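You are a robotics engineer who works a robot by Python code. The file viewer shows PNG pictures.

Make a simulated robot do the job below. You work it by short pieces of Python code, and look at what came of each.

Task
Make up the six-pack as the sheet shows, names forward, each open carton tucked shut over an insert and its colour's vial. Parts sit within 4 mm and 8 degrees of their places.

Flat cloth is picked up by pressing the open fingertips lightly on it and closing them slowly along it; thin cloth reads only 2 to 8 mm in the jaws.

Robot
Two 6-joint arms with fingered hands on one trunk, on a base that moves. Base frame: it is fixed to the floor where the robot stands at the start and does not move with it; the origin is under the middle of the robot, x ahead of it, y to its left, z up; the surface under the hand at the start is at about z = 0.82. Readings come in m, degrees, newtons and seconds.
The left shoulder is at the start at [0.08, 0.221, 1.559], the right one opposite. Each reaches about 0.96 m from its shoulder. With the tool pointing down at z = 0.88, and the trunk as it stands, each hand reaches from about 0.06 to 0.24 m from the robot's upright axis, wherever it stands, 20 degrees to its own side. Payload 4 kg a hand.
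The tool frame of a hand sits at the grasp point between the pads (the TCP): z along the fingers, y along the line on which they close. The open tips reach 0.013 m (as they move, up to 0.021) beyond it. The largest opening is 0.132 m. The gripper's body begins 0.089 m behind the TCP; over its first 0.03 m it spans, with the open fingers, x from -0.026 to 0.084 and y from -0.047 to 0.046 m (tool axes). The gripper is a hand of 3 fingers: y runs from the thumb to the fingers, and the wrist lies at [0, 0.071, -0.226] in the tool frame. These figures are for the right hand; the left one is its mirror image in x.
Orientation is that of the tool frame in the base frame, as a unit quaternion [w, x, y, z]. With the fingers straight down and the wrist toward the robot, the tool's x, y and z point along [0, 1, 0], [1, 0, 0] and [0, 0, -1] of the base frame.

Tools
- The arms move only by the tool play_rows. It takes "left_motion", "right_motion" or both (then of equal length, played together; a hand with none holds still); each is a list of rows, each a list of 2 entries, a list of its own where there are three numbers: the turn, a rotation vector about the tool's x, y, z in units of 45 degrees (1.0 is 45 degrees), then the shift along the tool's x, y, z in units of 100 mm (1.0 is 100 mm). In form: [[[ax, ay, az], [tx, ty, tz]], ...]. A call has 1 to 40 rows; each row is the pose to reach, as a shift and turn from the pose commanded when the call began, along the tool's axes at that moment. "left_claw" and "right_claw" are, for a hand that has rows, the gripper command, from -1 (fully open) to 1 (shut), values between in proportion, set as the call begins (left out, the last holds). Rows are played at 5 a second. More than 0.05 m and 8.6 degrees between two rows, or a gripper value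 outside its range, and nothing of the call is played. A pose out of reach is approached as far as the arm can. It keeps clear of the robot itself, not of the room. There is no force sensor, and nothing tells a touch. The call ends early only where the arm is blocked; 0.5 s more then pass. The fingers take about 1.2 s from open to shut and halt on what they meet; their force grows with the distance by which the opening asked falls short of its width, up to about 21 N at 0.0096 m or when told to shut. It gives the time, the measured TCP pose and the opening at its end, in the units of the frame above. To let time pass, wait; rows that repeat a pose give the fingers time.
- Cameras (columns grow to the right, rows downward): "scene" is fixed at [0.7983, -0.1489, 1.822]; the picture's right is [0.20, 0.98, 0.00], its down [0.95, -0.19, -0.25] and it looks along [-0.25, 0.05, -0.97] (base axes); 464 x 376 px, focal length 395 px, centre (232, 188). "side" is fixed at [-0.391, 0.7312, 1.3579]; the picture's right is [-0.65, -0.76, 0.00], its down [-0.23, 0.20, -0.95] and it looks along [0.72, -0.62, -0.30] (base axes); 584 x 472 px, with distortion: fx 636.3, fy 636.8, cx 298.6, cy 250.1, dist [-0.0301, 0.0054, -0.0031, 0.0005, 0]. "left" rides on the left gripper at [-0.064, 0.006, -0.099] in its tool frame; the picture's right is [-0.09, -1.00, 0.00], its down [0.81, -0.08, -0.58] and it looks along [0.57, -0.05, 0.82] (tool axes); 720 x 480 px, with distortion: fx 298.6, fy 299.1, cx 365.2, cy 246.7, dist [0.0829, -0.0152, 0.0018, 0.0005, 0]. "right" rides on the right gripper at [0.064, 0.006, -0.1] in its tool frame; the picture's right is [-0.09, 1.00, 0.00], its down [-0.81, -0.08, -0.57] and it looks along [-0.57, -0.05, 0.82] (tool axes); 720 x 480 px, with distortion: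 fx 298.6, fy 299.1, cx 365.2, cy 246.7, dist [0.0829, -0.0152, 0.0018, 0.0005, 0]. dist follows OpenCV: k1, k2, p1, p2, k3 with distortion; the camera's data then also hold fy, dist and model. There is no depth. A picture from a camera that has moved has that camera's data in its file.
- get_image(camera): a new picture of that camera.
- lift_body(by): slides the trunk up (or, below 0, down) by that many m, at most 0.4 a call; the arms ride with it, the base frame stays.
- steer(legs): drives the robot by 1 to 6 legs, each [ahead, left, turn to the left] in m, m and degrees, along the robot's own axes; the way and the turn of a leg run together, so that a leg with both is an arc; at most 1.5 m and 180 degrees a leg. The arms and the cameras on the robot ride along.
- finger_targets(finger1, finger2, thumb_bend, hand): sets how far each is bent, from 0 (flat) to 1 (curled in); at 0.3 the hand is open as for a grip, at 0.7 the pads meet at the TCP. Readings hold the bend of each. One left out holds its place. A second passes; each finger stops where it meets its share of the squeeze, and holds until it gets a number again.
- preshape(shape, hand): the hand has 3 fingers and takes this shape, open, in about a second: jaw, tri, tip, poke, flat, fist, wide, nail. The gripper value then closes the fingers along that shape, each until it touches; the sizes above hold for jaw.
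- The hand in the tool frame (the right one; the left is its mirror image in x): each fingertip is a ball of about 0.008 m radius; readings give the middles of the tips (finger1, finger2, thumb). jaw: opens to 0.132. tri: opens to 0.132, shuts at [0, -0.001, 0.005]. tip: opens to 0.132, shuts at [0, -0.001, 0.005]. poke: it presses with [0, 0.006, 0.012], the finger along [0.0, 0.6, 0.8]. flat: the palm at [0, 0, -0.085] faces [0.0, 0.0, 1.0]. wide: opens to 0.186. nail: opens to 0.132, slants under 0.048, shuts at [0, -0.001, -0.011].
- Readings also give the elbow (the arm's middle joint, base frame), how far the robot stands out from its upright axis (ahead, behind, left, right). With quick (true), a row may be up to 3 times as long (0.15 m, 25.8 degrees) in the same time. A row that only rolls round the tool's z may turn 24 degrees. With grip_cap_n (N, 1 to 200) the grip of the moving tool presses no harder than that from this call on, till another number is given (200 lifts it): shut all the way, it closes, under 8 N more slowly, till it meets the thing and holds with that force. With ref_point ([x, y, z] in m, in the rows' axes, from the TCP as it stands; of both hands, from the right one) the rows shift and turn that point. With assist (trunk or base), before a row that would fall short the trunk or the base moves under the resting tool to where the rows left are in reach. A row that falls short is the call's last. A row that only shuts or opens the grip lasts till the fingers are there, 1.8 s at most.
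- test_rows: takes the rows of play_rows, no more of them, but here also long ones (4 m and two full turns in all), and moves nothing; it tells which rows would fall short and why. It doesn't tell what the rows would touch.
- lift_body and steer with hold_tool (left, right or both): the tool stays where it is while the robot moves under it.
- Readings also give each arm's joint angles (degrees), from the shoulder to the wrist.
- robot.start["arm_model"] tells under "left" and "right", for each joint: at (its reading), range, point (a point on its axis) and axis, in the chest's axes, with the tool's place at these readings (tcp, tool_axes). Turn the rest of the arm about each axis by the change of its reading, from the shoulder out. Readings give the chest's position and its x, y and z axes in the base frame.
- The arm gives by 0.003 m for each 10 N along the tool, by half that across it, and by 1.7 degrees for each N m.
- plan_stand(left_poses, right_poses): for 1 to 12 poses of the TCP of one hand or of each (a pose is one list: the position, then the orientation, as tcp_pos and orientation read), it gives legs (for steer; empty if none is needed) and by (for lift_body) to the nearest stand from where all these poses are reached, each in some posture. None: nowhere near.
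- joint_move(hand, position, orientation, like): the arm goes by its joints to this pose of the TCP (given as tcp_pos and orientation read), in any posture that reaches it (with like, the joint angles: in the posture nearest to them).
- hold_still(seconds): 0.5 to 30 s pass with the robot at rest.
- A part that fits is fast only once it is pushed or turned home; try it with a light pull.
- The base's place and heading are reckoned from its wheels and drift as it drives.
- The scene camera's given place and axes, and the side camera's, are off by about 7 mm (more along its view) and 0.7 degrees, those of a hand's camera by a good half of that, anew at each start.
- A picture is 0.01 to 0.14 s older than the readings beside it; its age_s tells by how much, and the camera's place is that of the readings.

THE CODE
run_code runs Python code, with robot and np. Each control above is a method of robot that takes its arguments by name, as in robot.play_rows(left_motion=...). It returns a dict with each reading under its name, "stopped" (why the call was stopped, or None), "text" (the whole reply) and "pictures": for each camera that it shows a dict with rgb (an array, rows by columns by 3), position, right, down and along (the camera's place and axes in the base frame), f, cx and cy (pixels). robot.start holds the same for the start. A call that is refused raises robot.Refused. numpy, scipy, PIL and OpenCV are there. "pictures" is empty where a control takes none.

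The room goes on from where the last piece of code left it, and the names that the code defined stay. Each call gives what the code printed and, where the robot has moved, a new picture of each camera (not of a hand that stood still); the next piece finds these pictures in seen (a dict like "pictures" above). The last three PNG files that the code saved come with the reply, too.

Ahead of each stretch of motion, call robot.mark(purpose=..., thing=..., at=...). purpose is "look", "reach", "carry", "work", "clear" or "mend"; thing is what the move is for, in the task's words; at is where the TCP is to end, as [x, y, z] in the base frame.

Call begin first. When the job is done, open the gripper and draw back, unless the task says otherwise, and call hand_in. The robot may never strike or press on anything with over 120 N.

Request:
begin()

```text
The code runs in /workdir/runs/start0.
time: 0.0
left_tcp_pos: [0.6814, 0.0262, 1.1517]
left_orientation: [0.0, 0.708, 0.707, -0.001]
left_width: 0.1318
left_shape: jaw
left_bend: [0.3, 0.3, 0.3]
left_fingertips: [[-0.0118, 0.0739, 0.0053], [0.0121, 0.0742, 0.0053], [-0.0004, -0.0748, 0.0042]]
left_joint angles: [-16.3, 75.2, 0.0, 0.9, 11.3, -114.3, 17.3]
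left_elbow: [0.4367, 0.1199, 1.499]
right_tcp_pos: [0.6002, -0.2226, 0.9422]
right_orientation: [-0.001, 0.707, 0.707, 0.0]
right_width: 0.1318
right_shape: jaw
right_bend: [0.3, 0.3, 0.3]
right_fingertips: [[0.0118, 0.0743, 0.0057], [-0.0117, 0.0729, 0.0055], [0.0004, -0.0749, 0.0042]]
right_joint angles: [0.0, 38.8, 0.0, 37.1, 0.0, -115.7, 0.0]
right_elbow: [0.3437, -0.2216, 1.2926]
trunk travel left (down, up): [-0.812, 0.028]
robot x, y, heading: [0.0016, -0.0015, 0.0]
stands out: [0.815, 0.29, 0.309, 0.293]
chest position: [0.0058, -0.0005, 1.5591]
chest axes: [[1.0, 0.0, -0.004], [0.0, 1.0, 0.0006], [0.004, -0.0006, 1.0]]
at 0 s; pictures: scene, right, left, side
```

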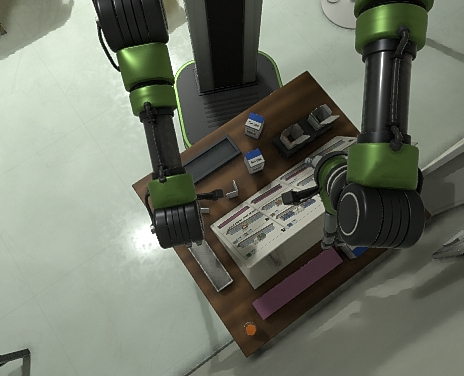

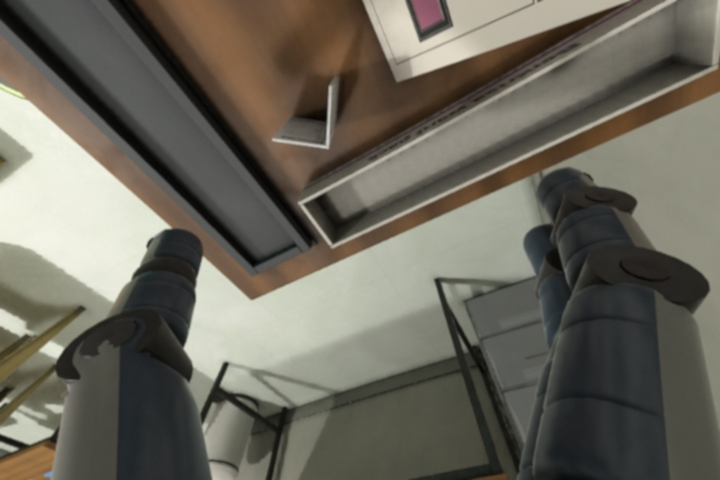

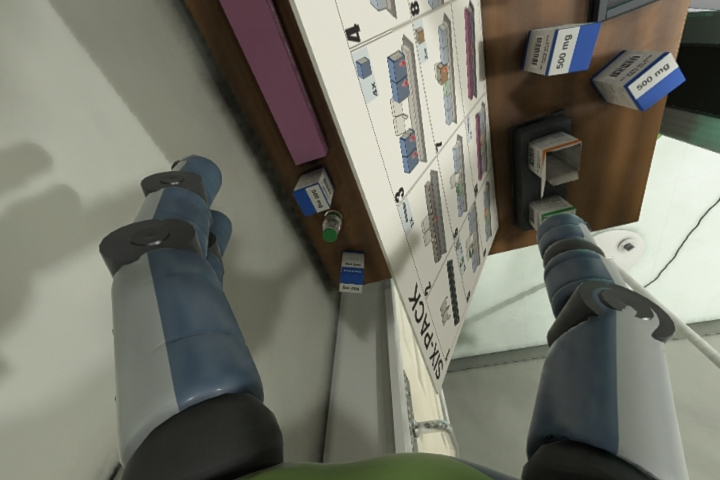

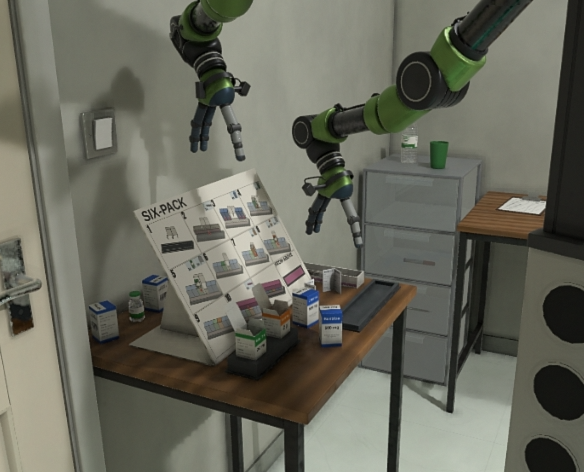

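```python
import numpy as np, cv2, os
from PIL import Image
print(robot.start.keys())
P=robot.start['pictures']
for k,v in P.items():
    print(k,{a:(b if a!='rgb' else b.shape) for a,b in v.items()})
print(robot.start['arm_model'])
def crop(img,box,s,name):
    x0,y0,x1,y1=box
    c=img[y0:y1,x0:x1]
    c=cv2.resize(c,None,fx=s,fy=s,interpolation=cv2.INTER_CUBIC)
    Image.fromarray(c).save(name)
crop(P['side']['rgb'],(70,150,430,430),4,'a.png')
crop(P['scene']['rgb'],(120,60,440,370),4,'b.png')
crop(P['left']['rgb'],(260,0,700,400),3,'c.png')
print(os.getcwd())
```

```text
dict_keys(['stopped', 'text', 'time', 'left_tcp_pos', 'left_orientation', 'left_width', 'left_shape', 'left_bend', 'left_fingertips', 'left_joint angles', 'left_elbow', 'right_tcp_pos', 'right_orientation', 'right_width', 'right_shape', 'right_bend', 'right_fingertips', 'right_joint angles', 'right_elbow', 'trunk travel left (down, up)', 'robot x, y, heading', 'stands out', 'chest position', 'chest axes', 'pictures', 'arm_model'])
scene {'position': array([ 0.7983, -0.1489,  1.822 ]), 'right': array([0.1988, 0.98  , 0.    ]), 'down': array([ 0.9484, -0.1924, -0.252 ]), 'along': array([-0.247 ,  0.0501, -0.9677]), 'f': 395.4, 'cx': 232.0, 'cy': 188.0, 'age_s': 0.096, 'rgb': (376, 464, 3)}
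right {'position': array([ 0.6053, -0.1582,  1.0411]), 'right': array([ 0.9957, -0.093 , -0.0022]), 'down': array([-0.0749, -0.8152,  0.5743]), 'along': array([-0.0553, -0.5716, -0.8187]), 'f': 298.6, 'cx': 365.2, 'cy': 246.7, 'fy': 299.1, 'dist': array([ 0.0829, -0.0152,  0.0018,  0.0005,  0.    ]), 'model': 'radial', 'age_s': 0.029, 'rgb': (480, 720, 3)}
left {'position': array([ 0.6889, -0.0392,  1.2517]), 'right': array([-0.9957, -0.0927, -0.0014]), 'down': array([-0.0766,  0.8142,  0.5755]), 'along': array([-0.0522,  0.5732, -0.8178]), 'f': 298.6, 'cx': 365.2, 'cy': 246.7, 'fy': 299.1, 'dist': array([ 0.0829, -0.0152,  0.0018,  0.0005,  0.    ]), 'model': 'radial', 'age_s': 0.028, 'rgb': (480, 720, 3)}
side {'position': array([-0.391 ,  0.7312,  1.3579]), 'right': array([-0.6508, -0.7593,  0.    ]), 'down': array([-0.2306,  0.1976, -0.9528]), 'along': array([ 0.7234, -0.62  , -0.3037]), 'f': 636.3, 'cx': 298.6, 'cy': 250.1, 'fy': 636.8, 'dist': array([-0.0301,  0.0054, -0.0031,  0.0005,  0.    ]), 'model': 'radial', 'age_s': 0.041, 'rgb': (472, 584, 3)}
{'left': {'at': [-16.26, 75.16, 0.0, 0.93, 11.34, -114.29, 17.35], 'range': [[-107.0, 107.0], [-66.0, 124.0], [0.0, 0.0], [2.0, 147.0], [-164.0, 164.0], [-115.0, 115.0], [-172.0, 172.0]], 'point': [[0.0734, 0.2218, 0.1039], [0.0738, 0.2218, 0.0003], [0.1783, 0.1913, -0.0281], [0.4314, 0.1175, -0.0576], [0.5248, 0.0903, -0.1203], [0.7418, 0.027, -0.1753], [0.6972, 0.027, -0.2293]], 'axis': [[-0.004, 0.0006, 1.0], [-0.28, -0.96, -0.0005], [0.0, 0.0, 0.0], [-0.28, -0.96, -0.0005], [-0.9328, 0.2719, 0.2365], [-0.2299, -0.9544, 0.1906], [0.6366, 0.0006, 0.7712]], 'slides': [False, False, False, False, False, False, False], 'tcp': [0.6729, 0.0268, -0.4015], 'tool_axes': [[0.0, 1.0, -0.0008], [1.0, 0.0, 0.0081], [0.0081, -0.0008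, -1.0]]}, 'right': {'at': [0.0, 38.8, 0.0, 37.08, 0.0, -115.73, 0.0], 'range': [[-107.0, 107.0], [-66.0, 124.0], [0.0, 0.0], [2.0, 147.0], [-164.0, 164.0], [-115.0, 115.0], [-172.0, 172.0]], 'point': [[0.0734, -0.2198, 0.1042], [0.0738, -0.2199, 0.0006], [0.1447, -0.22, -0.0868], [0.3394, -0.2201, -0.2668], [0.4366, -0.2201, -0.33], [0.6623, -0.2201, -0.3858], [0.6177, -0.2202, -0.4397]], 'axis': [[0.004, -0.0006, -1.0], [0.0, -1.0, 0.0006], [0.0, 0.0, 0.0], [0.0, -1.0, 0.0006], [0.9708, -0.0001, -0.2401], [0.0, -1.0, 0.0006], [-0.6377, -0.0005, -0.7703]], 'slides': [False, False, False, False, False, False, False], 'tcp': [0.5931, -0.2203, -0.6119], 'tool_axes': [[0.0, 1.0, -0.0007], [1.0, 0.0, 0.0066], [0.0066, -0.0007, -1.0]]}}
/workdir/runs/start0
at 0 s; pictures: a.png, b.png, c.png
```

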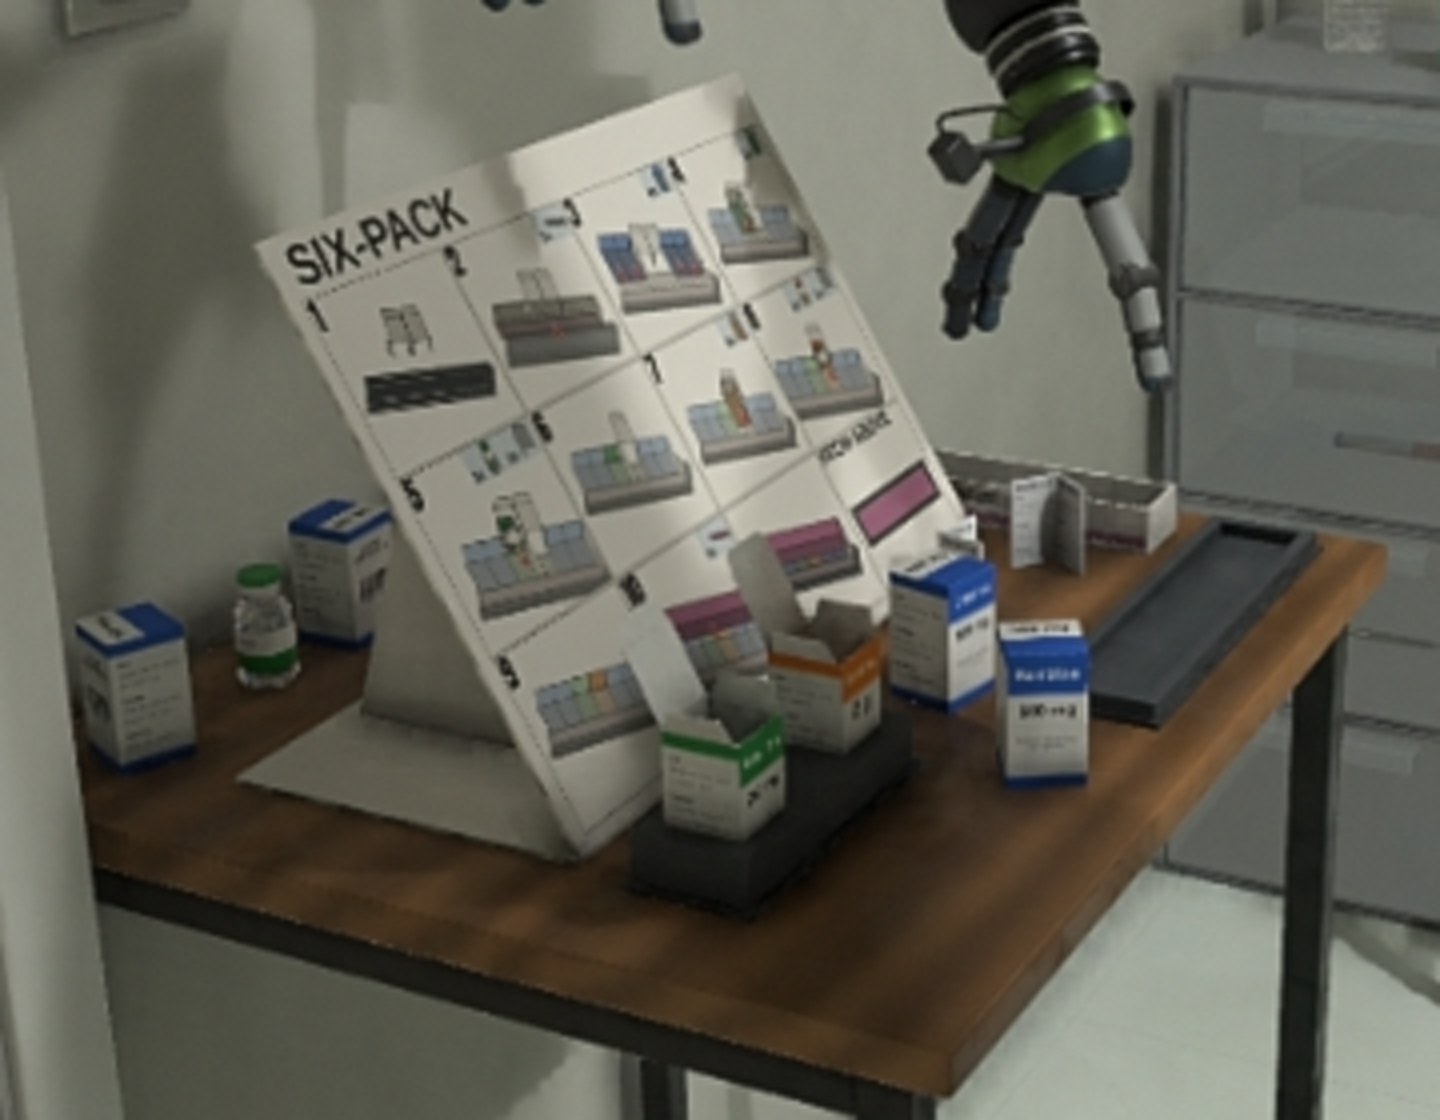

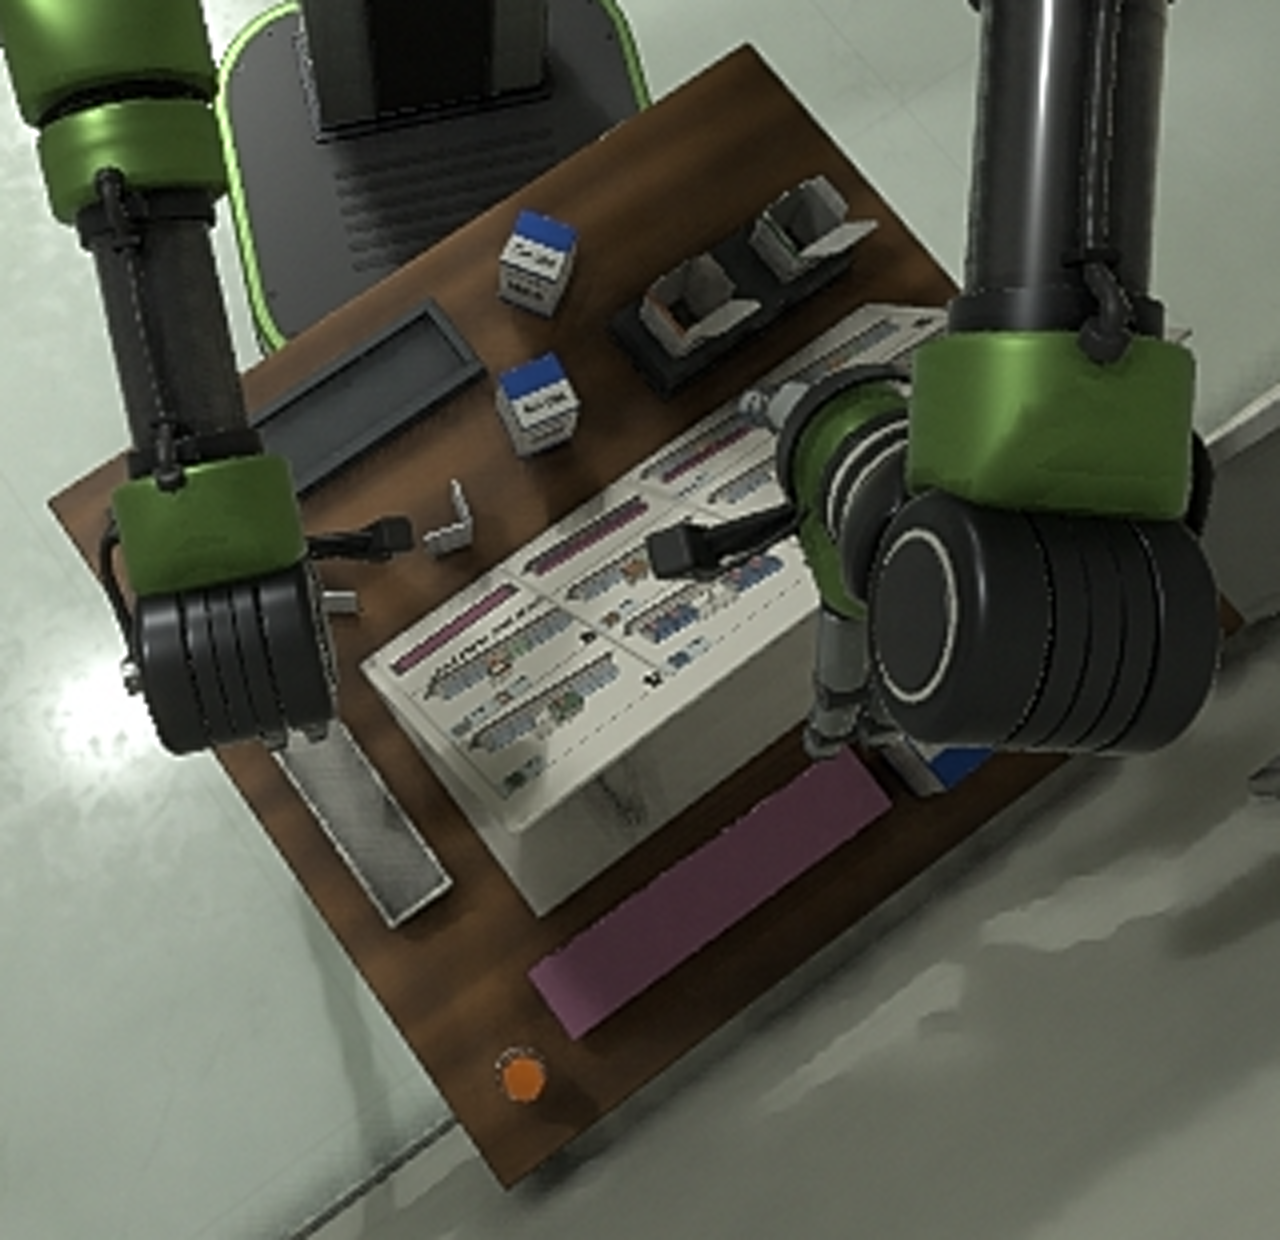

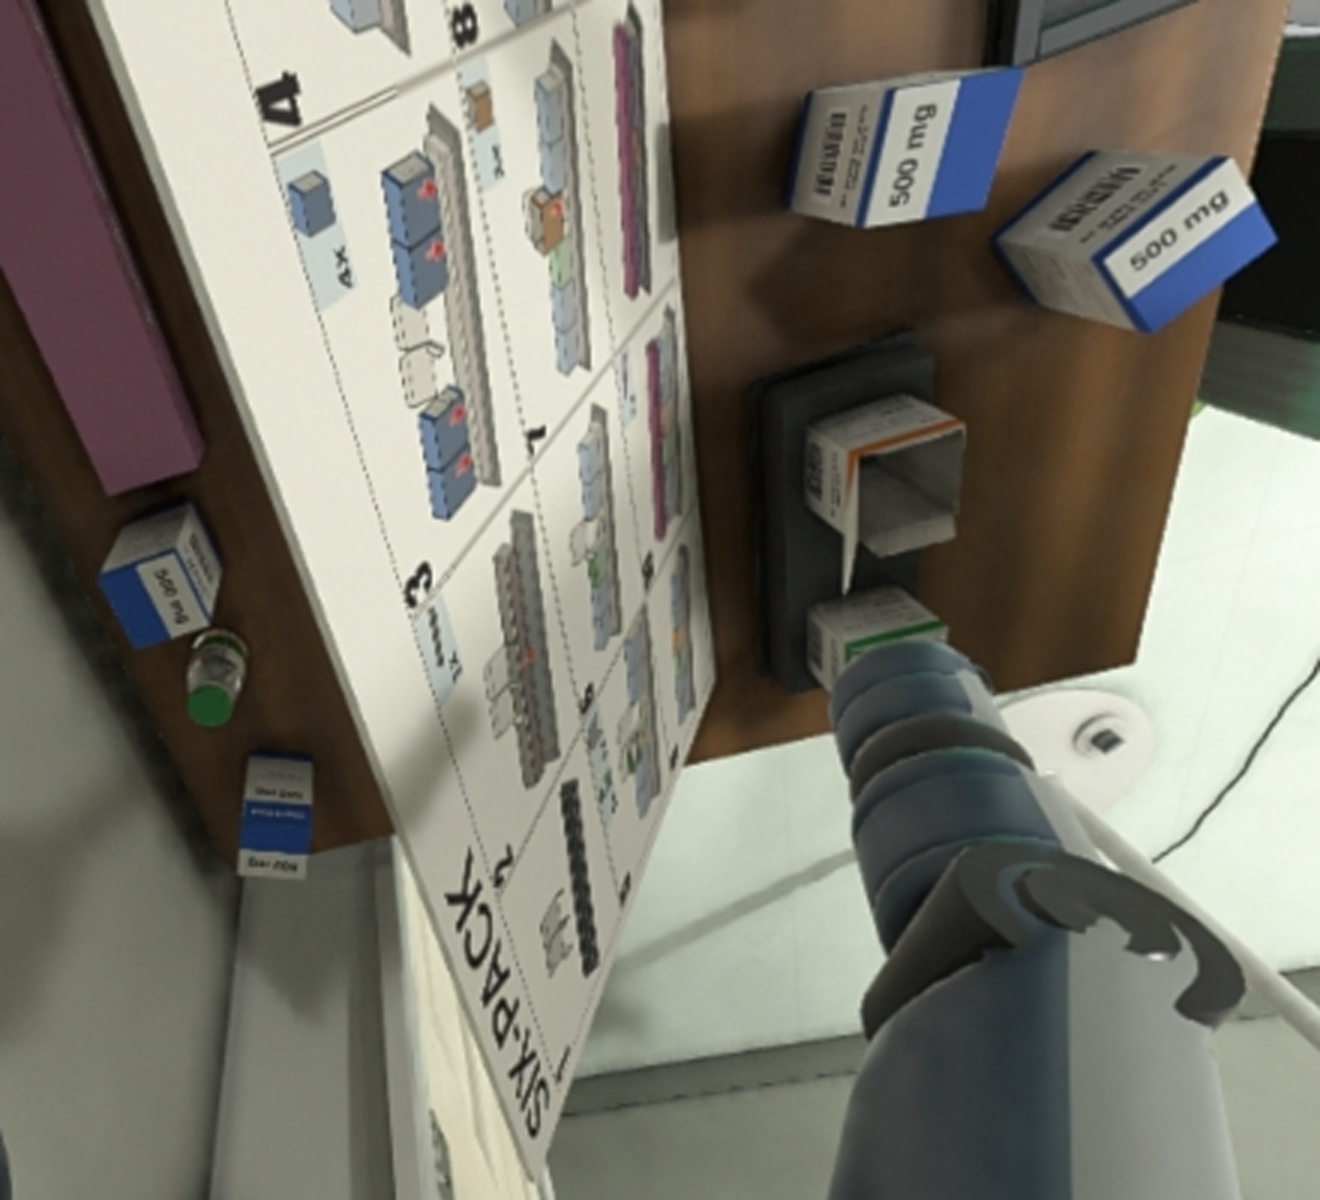

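```python
from scipy.spatial.transform import Rotation as Rot, Slerp
from scipy.optimize import least_squares
np.set_printoptions(precision=4,suppress=True,linewidth=150)
def camK(c):
    K=np.array([[c['f'],0,c['cx']],[0,c.get('fy',c['f']),c['cy']],[0,0,1.]])
    d=np.array(c.get('dist',np.zeros(5)),float)
    R=np.stack([c['right'],c['down'],c['along']])
    return K,d,R,np.array(c['position'])
def proj(c,X):
    K,d,R,t=camK(c); X=np.atleast_2d(np.array(X,float))
    Y=(X-t)@R.T
    x=Y[:,0]/Y[:,2]; y=Y[:,1]/Y[:,2]; r2=x*x+y*y
    f=1+d[0]*r2+d[1]*r2*r2+d[4]*r2**3
    xd=x*f+2*d[2]*x*y+d[3]*(r2+2*x*x); yd=y*f+d[2]*(r2+2*y*y)+2*d[3]*x*y
    return np.stack([K[0,0]*xd+K[0,2],K[1,1]*yd+K[1,2]],1)
def ray(c,uv):
    K,d,R,t=camK(c)
    p=cv2.undistortPointsIter(np.array(uv,float).reshape(-1,1,2),K,d,None,None,(3,50,1e-9)).reshape(-1,2)
    D=np.c_[p,np.ones(len(p))]@R
    return t,D/np.linalg.norm(D,axis=1,keepdims=True)
def onz(c,uv,z):
    t,D=ray(c,uv); s=(z-t[2])/D[:,2]
    X=t+D*s[:,None]
    return X if len(X)>1 else X[0]
def tri(obs):
    A=np.zeros((3,3));b=np.zeros(3)
    for c,uv in obs:
        t,D=ray(c,uv);D=D[0];M=np.eye(3)-np.outer(D,D);A+=M;b+=M@t
    X=np.linalg.solve(A,b)
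    return X,[np.round(proj(c,X)[0]-np.array(uv),1) for c,uv in obs]
S0,SD0,L0,R0=P['scene'],P['side'],P['left'],P['right']
sb=lambda x,y:(120+(x+.5)/4-.5,60+(y+.5)/4-.5)
sa=lambda x,y:(70+(x+.5)/4-.5,150+(y+.5)/4-.5)
sc=lambda x,y:(260+(x+.5)/3-.5,(y+.5)/3-.5)
print('table near-left',tri([(S0,sb(748,42)),(SD0,sa(948,1052)),(L0,sc(1136,662))]))
print('table near-right',tri([(S0,sb(47,500)),(SD0,sa(1388,545)),(R0,(252,299))]))
for p in [(748,42),(47,500),(508,1190),(1243,625)]: print(onz(S0,sb(*p),0.82))
print('sheet TL',tri([(SD0,sa(254,245)),(L0,sc(541,1180)),(S0,sb(1192,328))]))
print('sheet TR',tri([(SD0,sa(740,72)),(S0,sb(515,833))]))
print('sheet BR',tri([(R0,(397,81)),(S0,sb(360,663))]))
print('sheet BL',tri([(SD0,sa(580,858)),(L0,sc(716,680)),(S0,sb(866,305))]))
```

```text
table near-left (array([0.2462, 0.1718, 0.827 ]), [array([-2.1, -0.7]), array([-1.4, -0. ]), array([-2.9,  1.9])])
table near-right (array([ 0.4768, -0.3579,  0.8314]), [array([-2.8, -2.4]), array([-4.1,  1.7]), array([0.7, 1.6])])
[0.2457 0.1794 0.82  ]
[ 0.4811 -0.354   0.82  ]
[ 0.953  -0.1451  0.82  ]
[0.7166 0.3882 0.82  ]
sheet TL (array([0.5888, 0.2613, 1.088 ]), [array([0.7, 2.9]), array([-3.9,  9.8]), array([-3.6, -0.4])])
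sheet TR (array([ 0.7611, -0.1171,  1.0985]), [array([-2.8,  0. ]), array([-3.1, -1.5])])
sheet BR (array([ 0.6252, -0.179 ,  0.8195]), [array([  3.7, -12.4]), array([-2.6, -0.5])])
sheet BL (array([0.4565, 0.1982, 0.8342]), [array([-0.5,  0.1]), array([-3.1,  2.4]), array([-2.4, -1. ])])
at 0 s; pictures: none, as the robot has not moved
```

```python
def rect_h(img,quad,W=1400,H=1000):
    M=cv2.getPerspectiveTransform(np.float32(quad),np.float32([[0,0],[W,0],[W,H],[0,H]]))
    return cv2.warpPerspective(img,M,(W,H),flags=cv2.INTER_CUBIC)
def rect3(c,O,U,V,W,H,img=None):
    gx,gy=np.meshgrid(np.arange(W),np.arange(H))
    X=np.array(O)+gx.reshape(-1,1)*np.array(U)+gy.reshape(-1,1)*np.array(V)
    uv=proj(c,X).reshape(H,W,2).astype(np.float32)
    front=(((X-np.array(c['position']))@np.array(c['along']))/np.linalg.norm(X-np.array(c['position']),axis=1)>0.45).reshape(H,W)
    uv[~front]=-10
    return cv2.remap(c['rgb'] if img is None else img,uv[...,0],uv[...,1],cv2.INTER_CUBIC)
TL=np.array([0.5888,0.2613,1.092]);TR=np.array([0.7611,-0.1171,1.095]);BL=np.array([0.4565,0.1982,0.83])
imgs=[robot.get_image(camera='side')['pictures']['side']['rgb'].astype(float) for i in range(12)]
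avg=np.mean(imgs,0).astype(np.uint8)
U=(TR-TL)/1400;V=(BL-TL)/1000
Image.fromarray(rect3(SD0,TL-30*U-30*V,U,V,1460,1060,avg)).save('a.png')
Image.fromarray(rect3(L0,TL-30*U-30*V,U,V,1460,1060)).save('b.png')
Image.fromarray(rect3(S0,TL-30*U-30*V,U,V,1460,1060)).save('c.png')
```

```text
at 0 s; pictures: a.png, b.png, c.png
```

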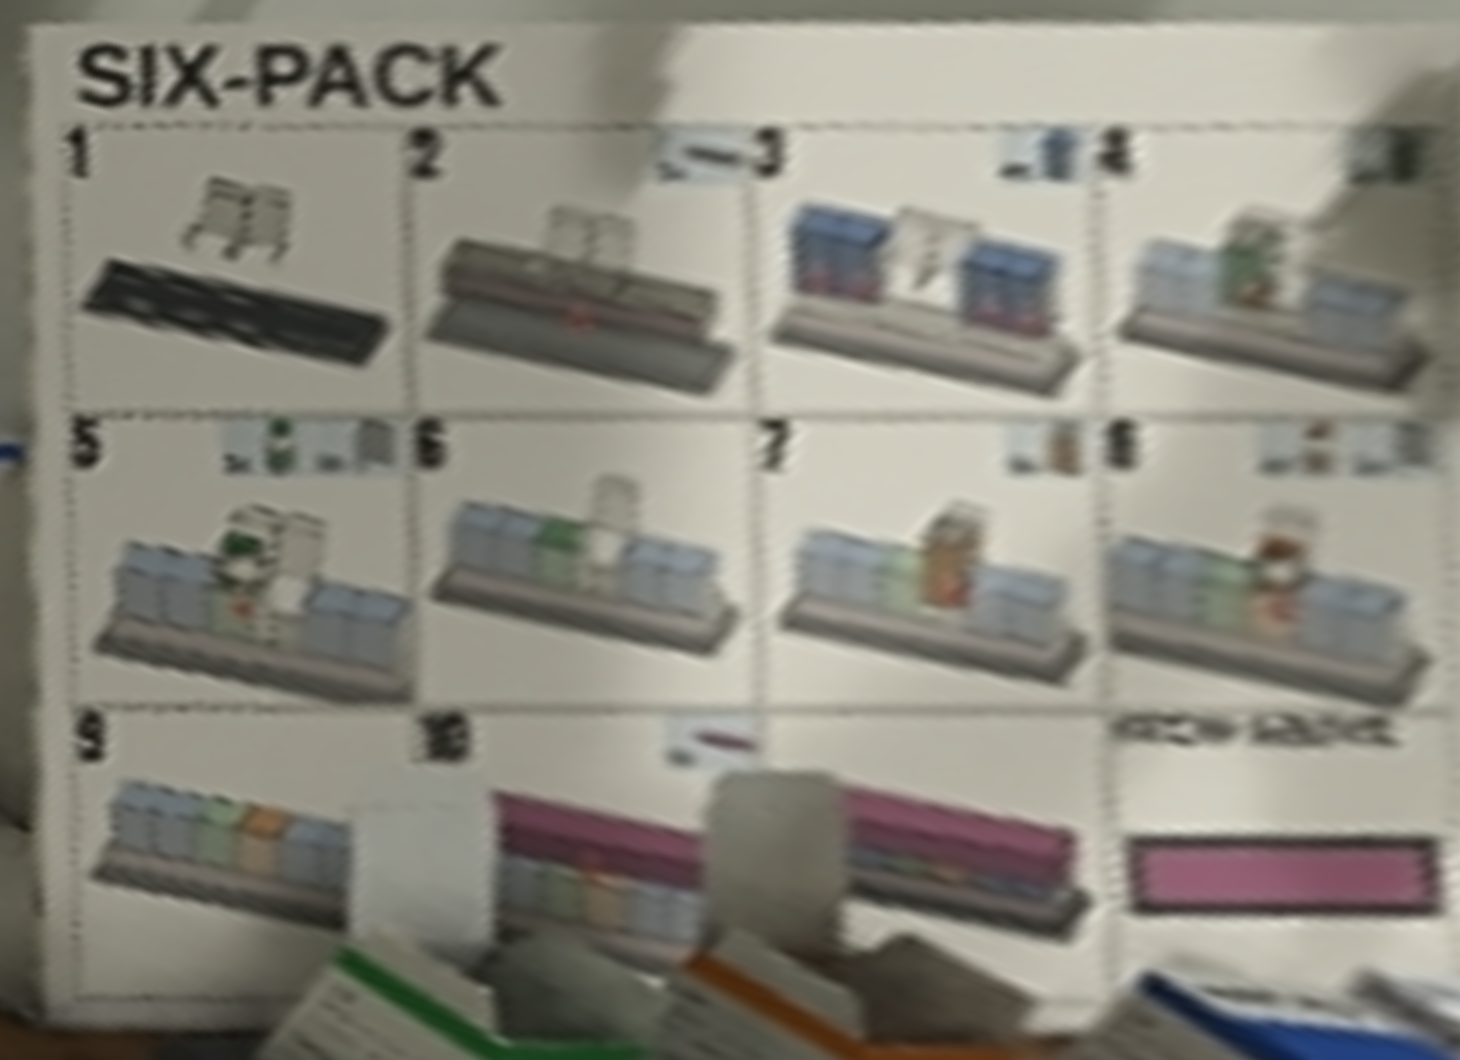

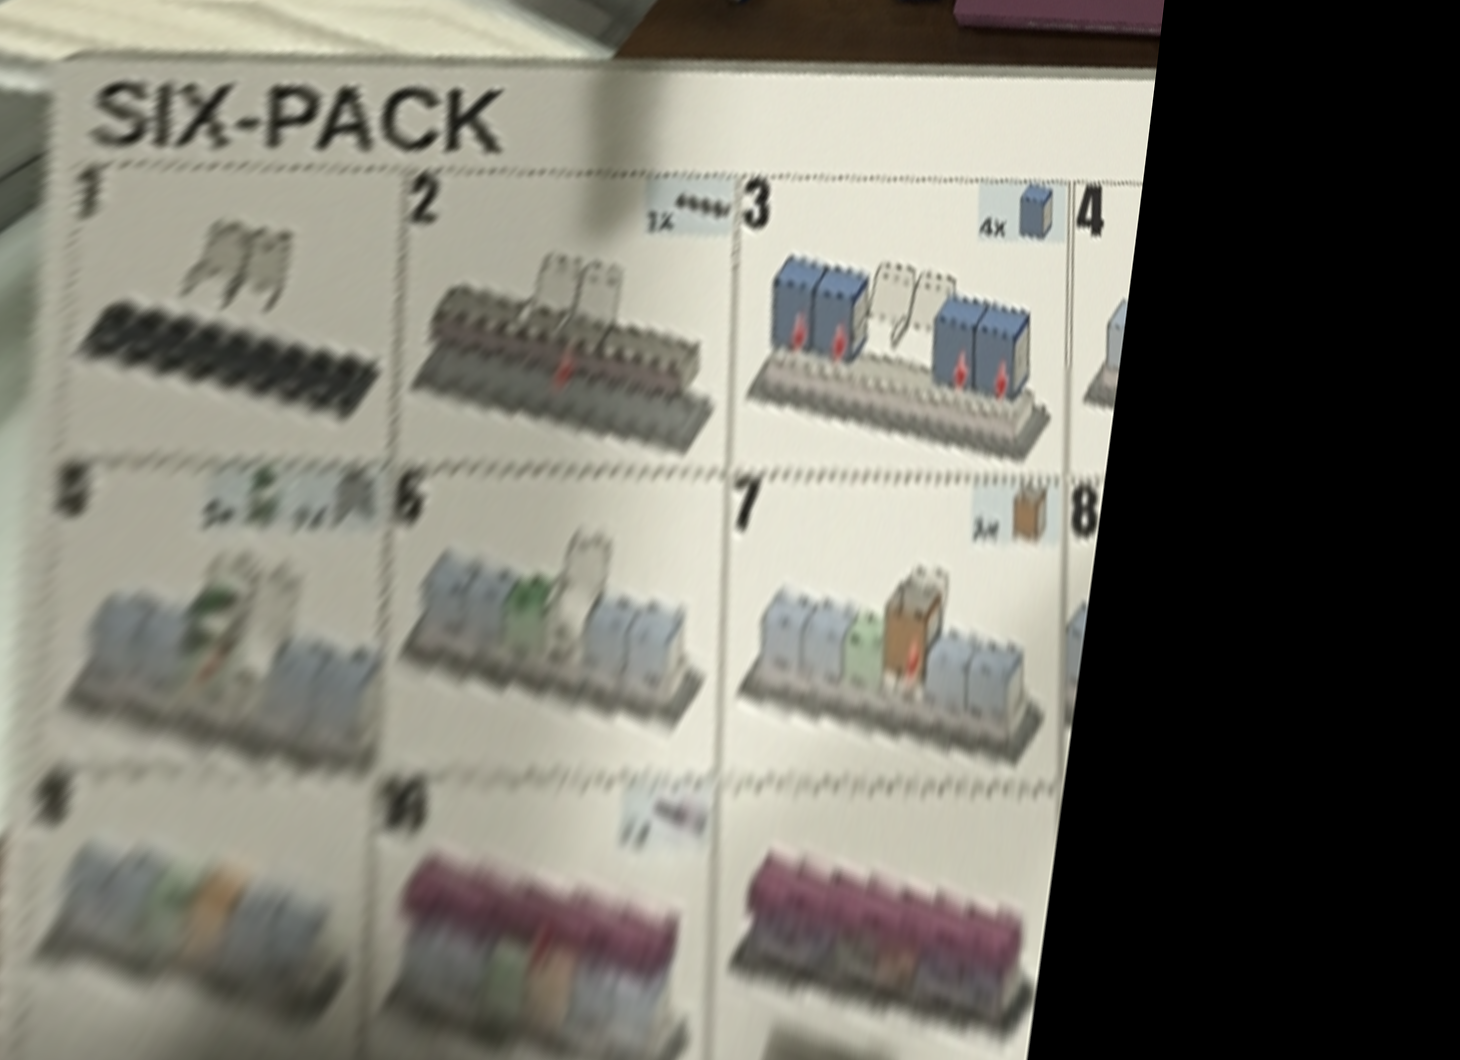

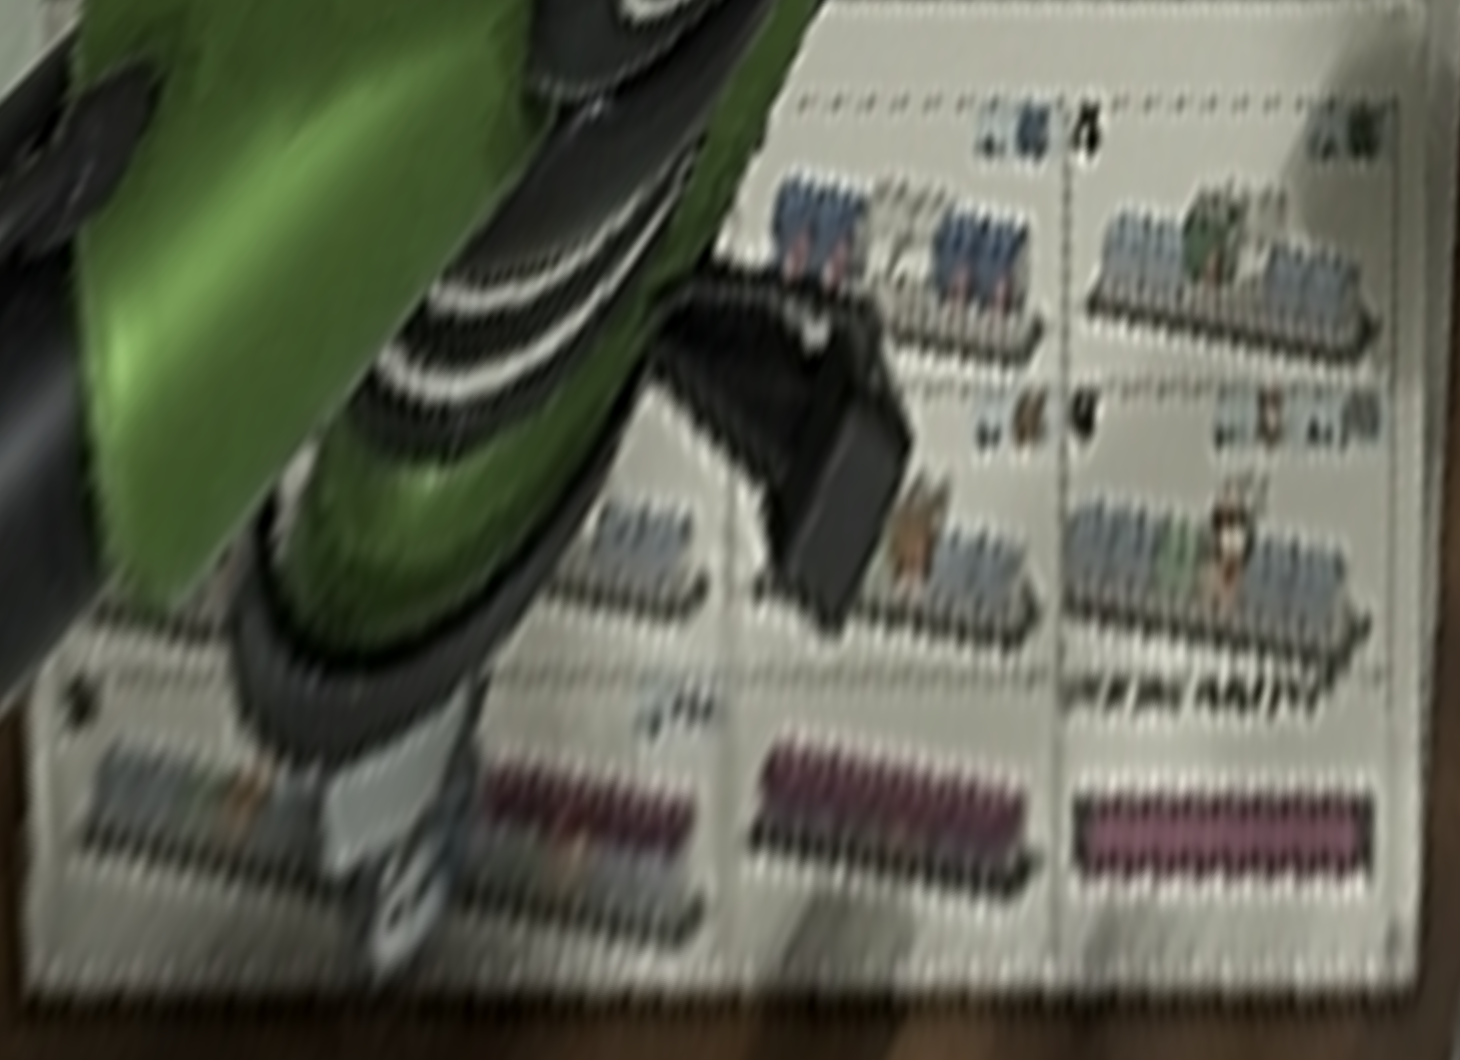

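```python
def avgpic(cam,n=8):
    ps=[robot.get_image(camera=cam)['pictures'][cam] for i in range(n)]
    c=dict(ps[-1]); c['rgb']=np.clip(np.mean([p['rgb'].astype(float) for p in ps],0)+.5,0,255).astype(np.uint8); return c
R0=avgpic('right');L0=avgpic('left');S0=avgpic('scene');SD0=avgpic('side')
def gam(img,g=0.7): return (255*(img/255.)**g).astype(np.uint8)
def show(c,box,s,name,g=1.0,pts=None,lines=None,grid=True):
    x0,y0,x1,y1=[int(round(b)) for b in box]
    img=c['rgb']; x0=max(x0,0);y0=max(y0,0);x1=min(x1,img.shape[1]);y1=min(y1,img.shape[0])
    im=cv2.resize(img[y0:y1,x0:x1],None,fx=s,fy=s,interpolation=cv2.INTER_CUBIC)
    if g!=1: im=gam(im,g)
    im=np.ascontiguousarray(im)
    T=lambda p:(int(round(((p[0]-x0+.5)*s-.5)*16)),int(round(((p[1]-y0+.5)*s-.5)*16)))
    if grid:
        st=10 if s>=5 else (20 if s>=2.5 else 50)
        for x in range((x0//st+1)*st,x1,st):
            X=int((x-x0+.5)*s); cv2.line(im,(X,0),(X,8),(255,255,0),1); cv2.putText(im,str(x),(X-12,20),0,0.4,(255,255,0),1)
        for y in range((y0//st+1)*st,y1,st):
            Y=int((y-y0+.5)*s); cv2.line(im,(0,Y),(8,Y),(255,255,0),1); cv2.putText(im,str(y),(10,Y+4),0,0.4,(255,255,0),1)
    if lines is not None:
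        for L in lines:
            col=(0,255,0)
            if isinstance(L,tuple): L,col=L
            L=np.array(L,float)
            Q=np.concatenate([np.linspace(L[i],L[i+1],8) for i in range(len(L)-1)])
            uv=proj(c,Q)
            if np.abs(uv).max()>5000: continue
            for i in range(len(uv)-1): cv2.line(im,T(uv[i]),T(uv[i+1]),col,1,cv2.LINE_AA,4)
    if pts is not None:
        for p in proj(c,pts): cv2.circle(im,T(p),3*16,(255,0,0),1,cv2.LINE_AA,4)
    if name: Image.fromarray(im).save(name)
    return im
show(R0,(180,0,720,320),2.8,'a.png',0.8)
show(SD0,(200,240,430,400),6.5,'b.png',0.8)
show(S0,(230,90,350,190),11,'c.png',0.6)
```

```text
at 0 s; pictures: a.png, b.png, c.png
```

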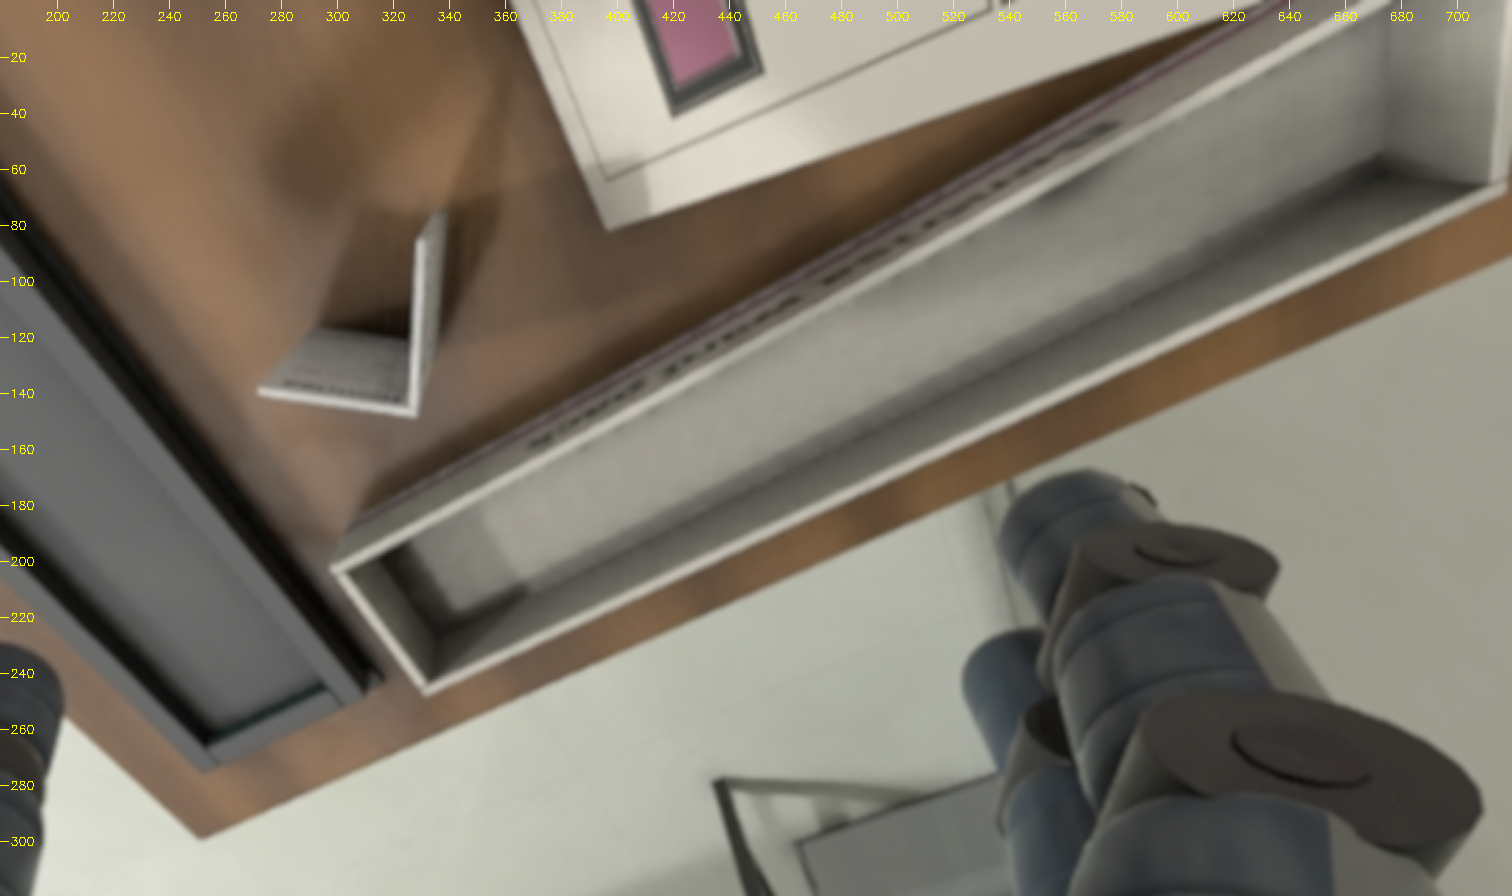

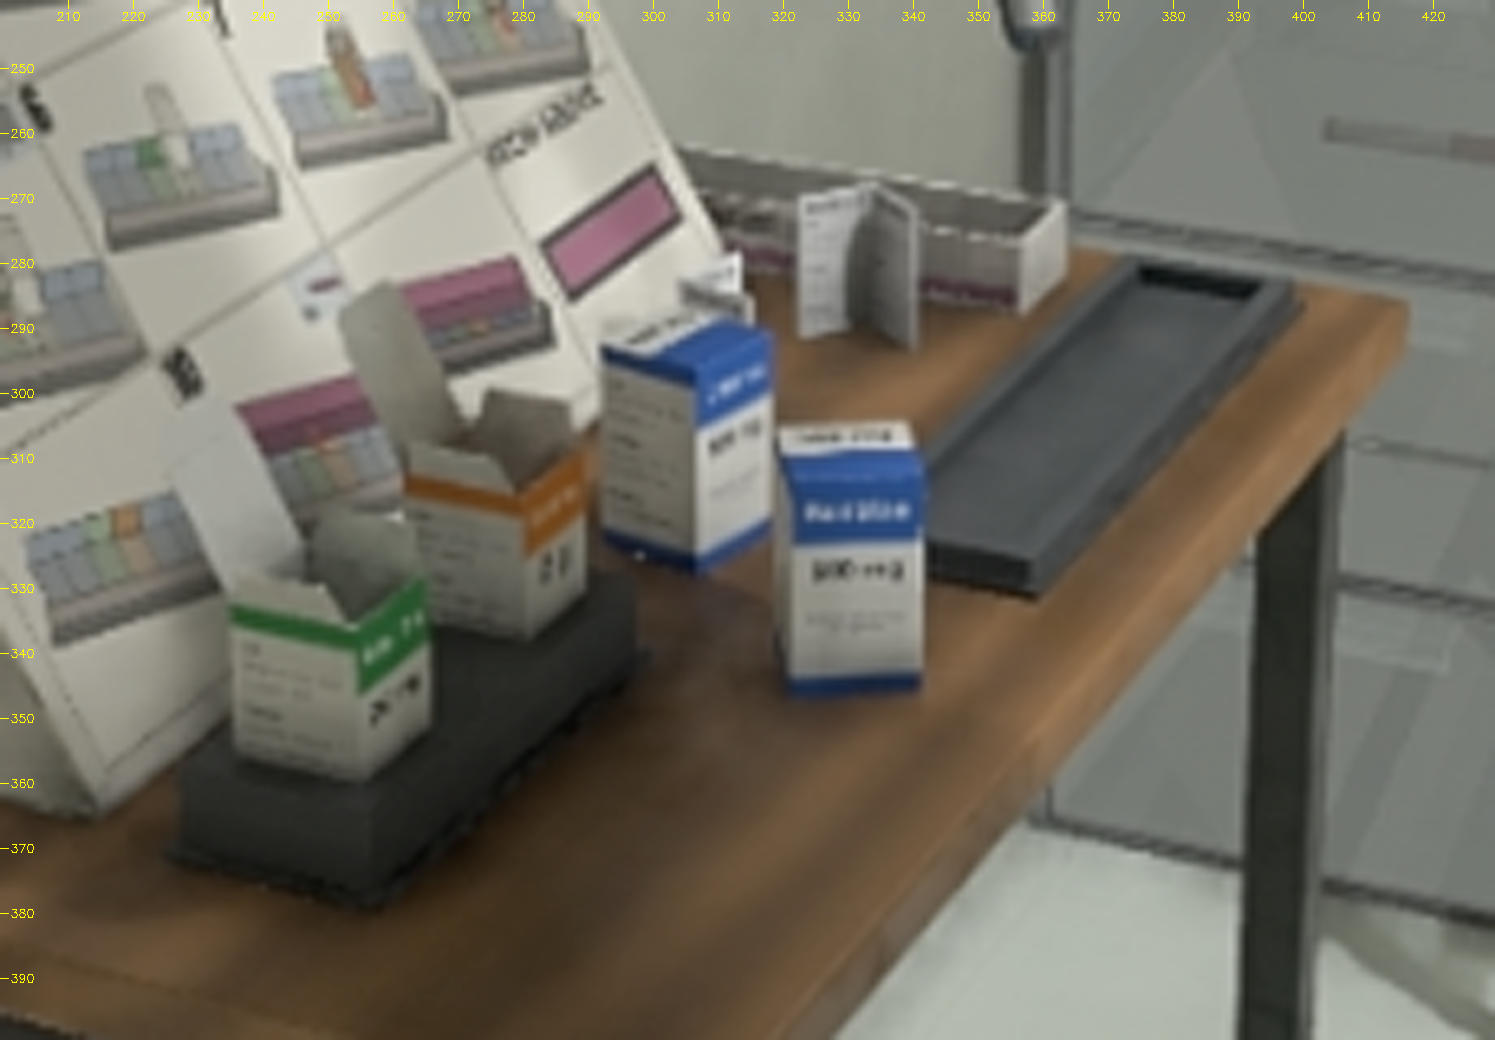

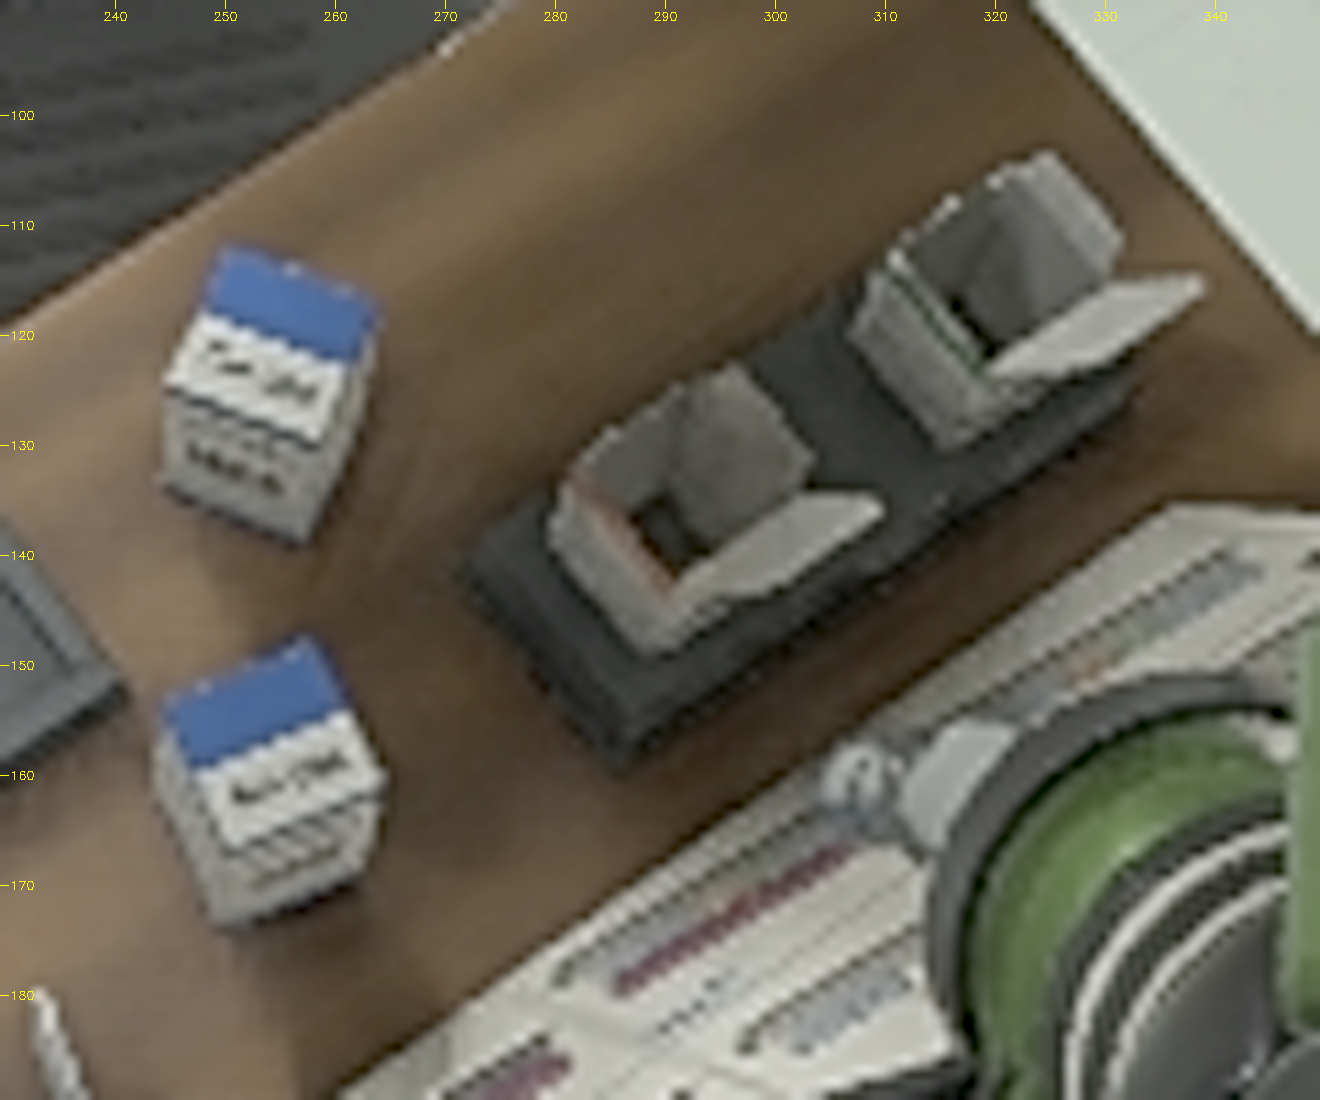

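```python
TH=np.radians(23.9)
RT=Rot.from_euler('z',TH).as_matrix()
toT=lambda X:np.array(X,float)@RT
toB=lambda X:np.array(X,float)@RT.T
def topview(c,z,f0=0.25,f1=0.87,l0=0.12,l1=-0.58,res=0.0005,g=0.7,name=None,step=0.05):
    W=int(abs(l0-l1)/res);H=int((f1-f0)/res)
    im=gam(rect3(c,toB([f1,l0,z]),toB([0,-res,0]),toB([-res,0,0]),W,H),g)
    for f in np.arange(np.ceil(f0/step)*step,f1,step):
        y=int(round((f1-f)/res)); cv2.line(im,(0,y),(12,y),(255,255,0),1); cv2.putText(im,'%.3f'%f,(14,y+4),0,0.45,(255,255,0),1)
        for l in np.arange(np.ceil(l1/step)*step,l0,step):
            cv2.drawMarker(im,(int(round((l0-l)/res)),y),(0,255,255),cv2.MARKER_CROSS,7,1)
    for l in np.arange(np.ceil(l1/step)*step,l0,step):
        x=int(round((l0-l)/res)); cv2.putText(im,'%.3f'%l,(x-22,14),0,0.45,(255,255,0),1)
    if name: Image.fromarray(im).save(name)
    return im
topview(S0,0.823,name='a.png')
show(L0,(270,140,400,310),7,'b.png',0.7)
show(SD0,(75,260,185,360),11,'c.png',0.7)
```

```text
at 0 s; pictures: a.png, b.png, c.png
```

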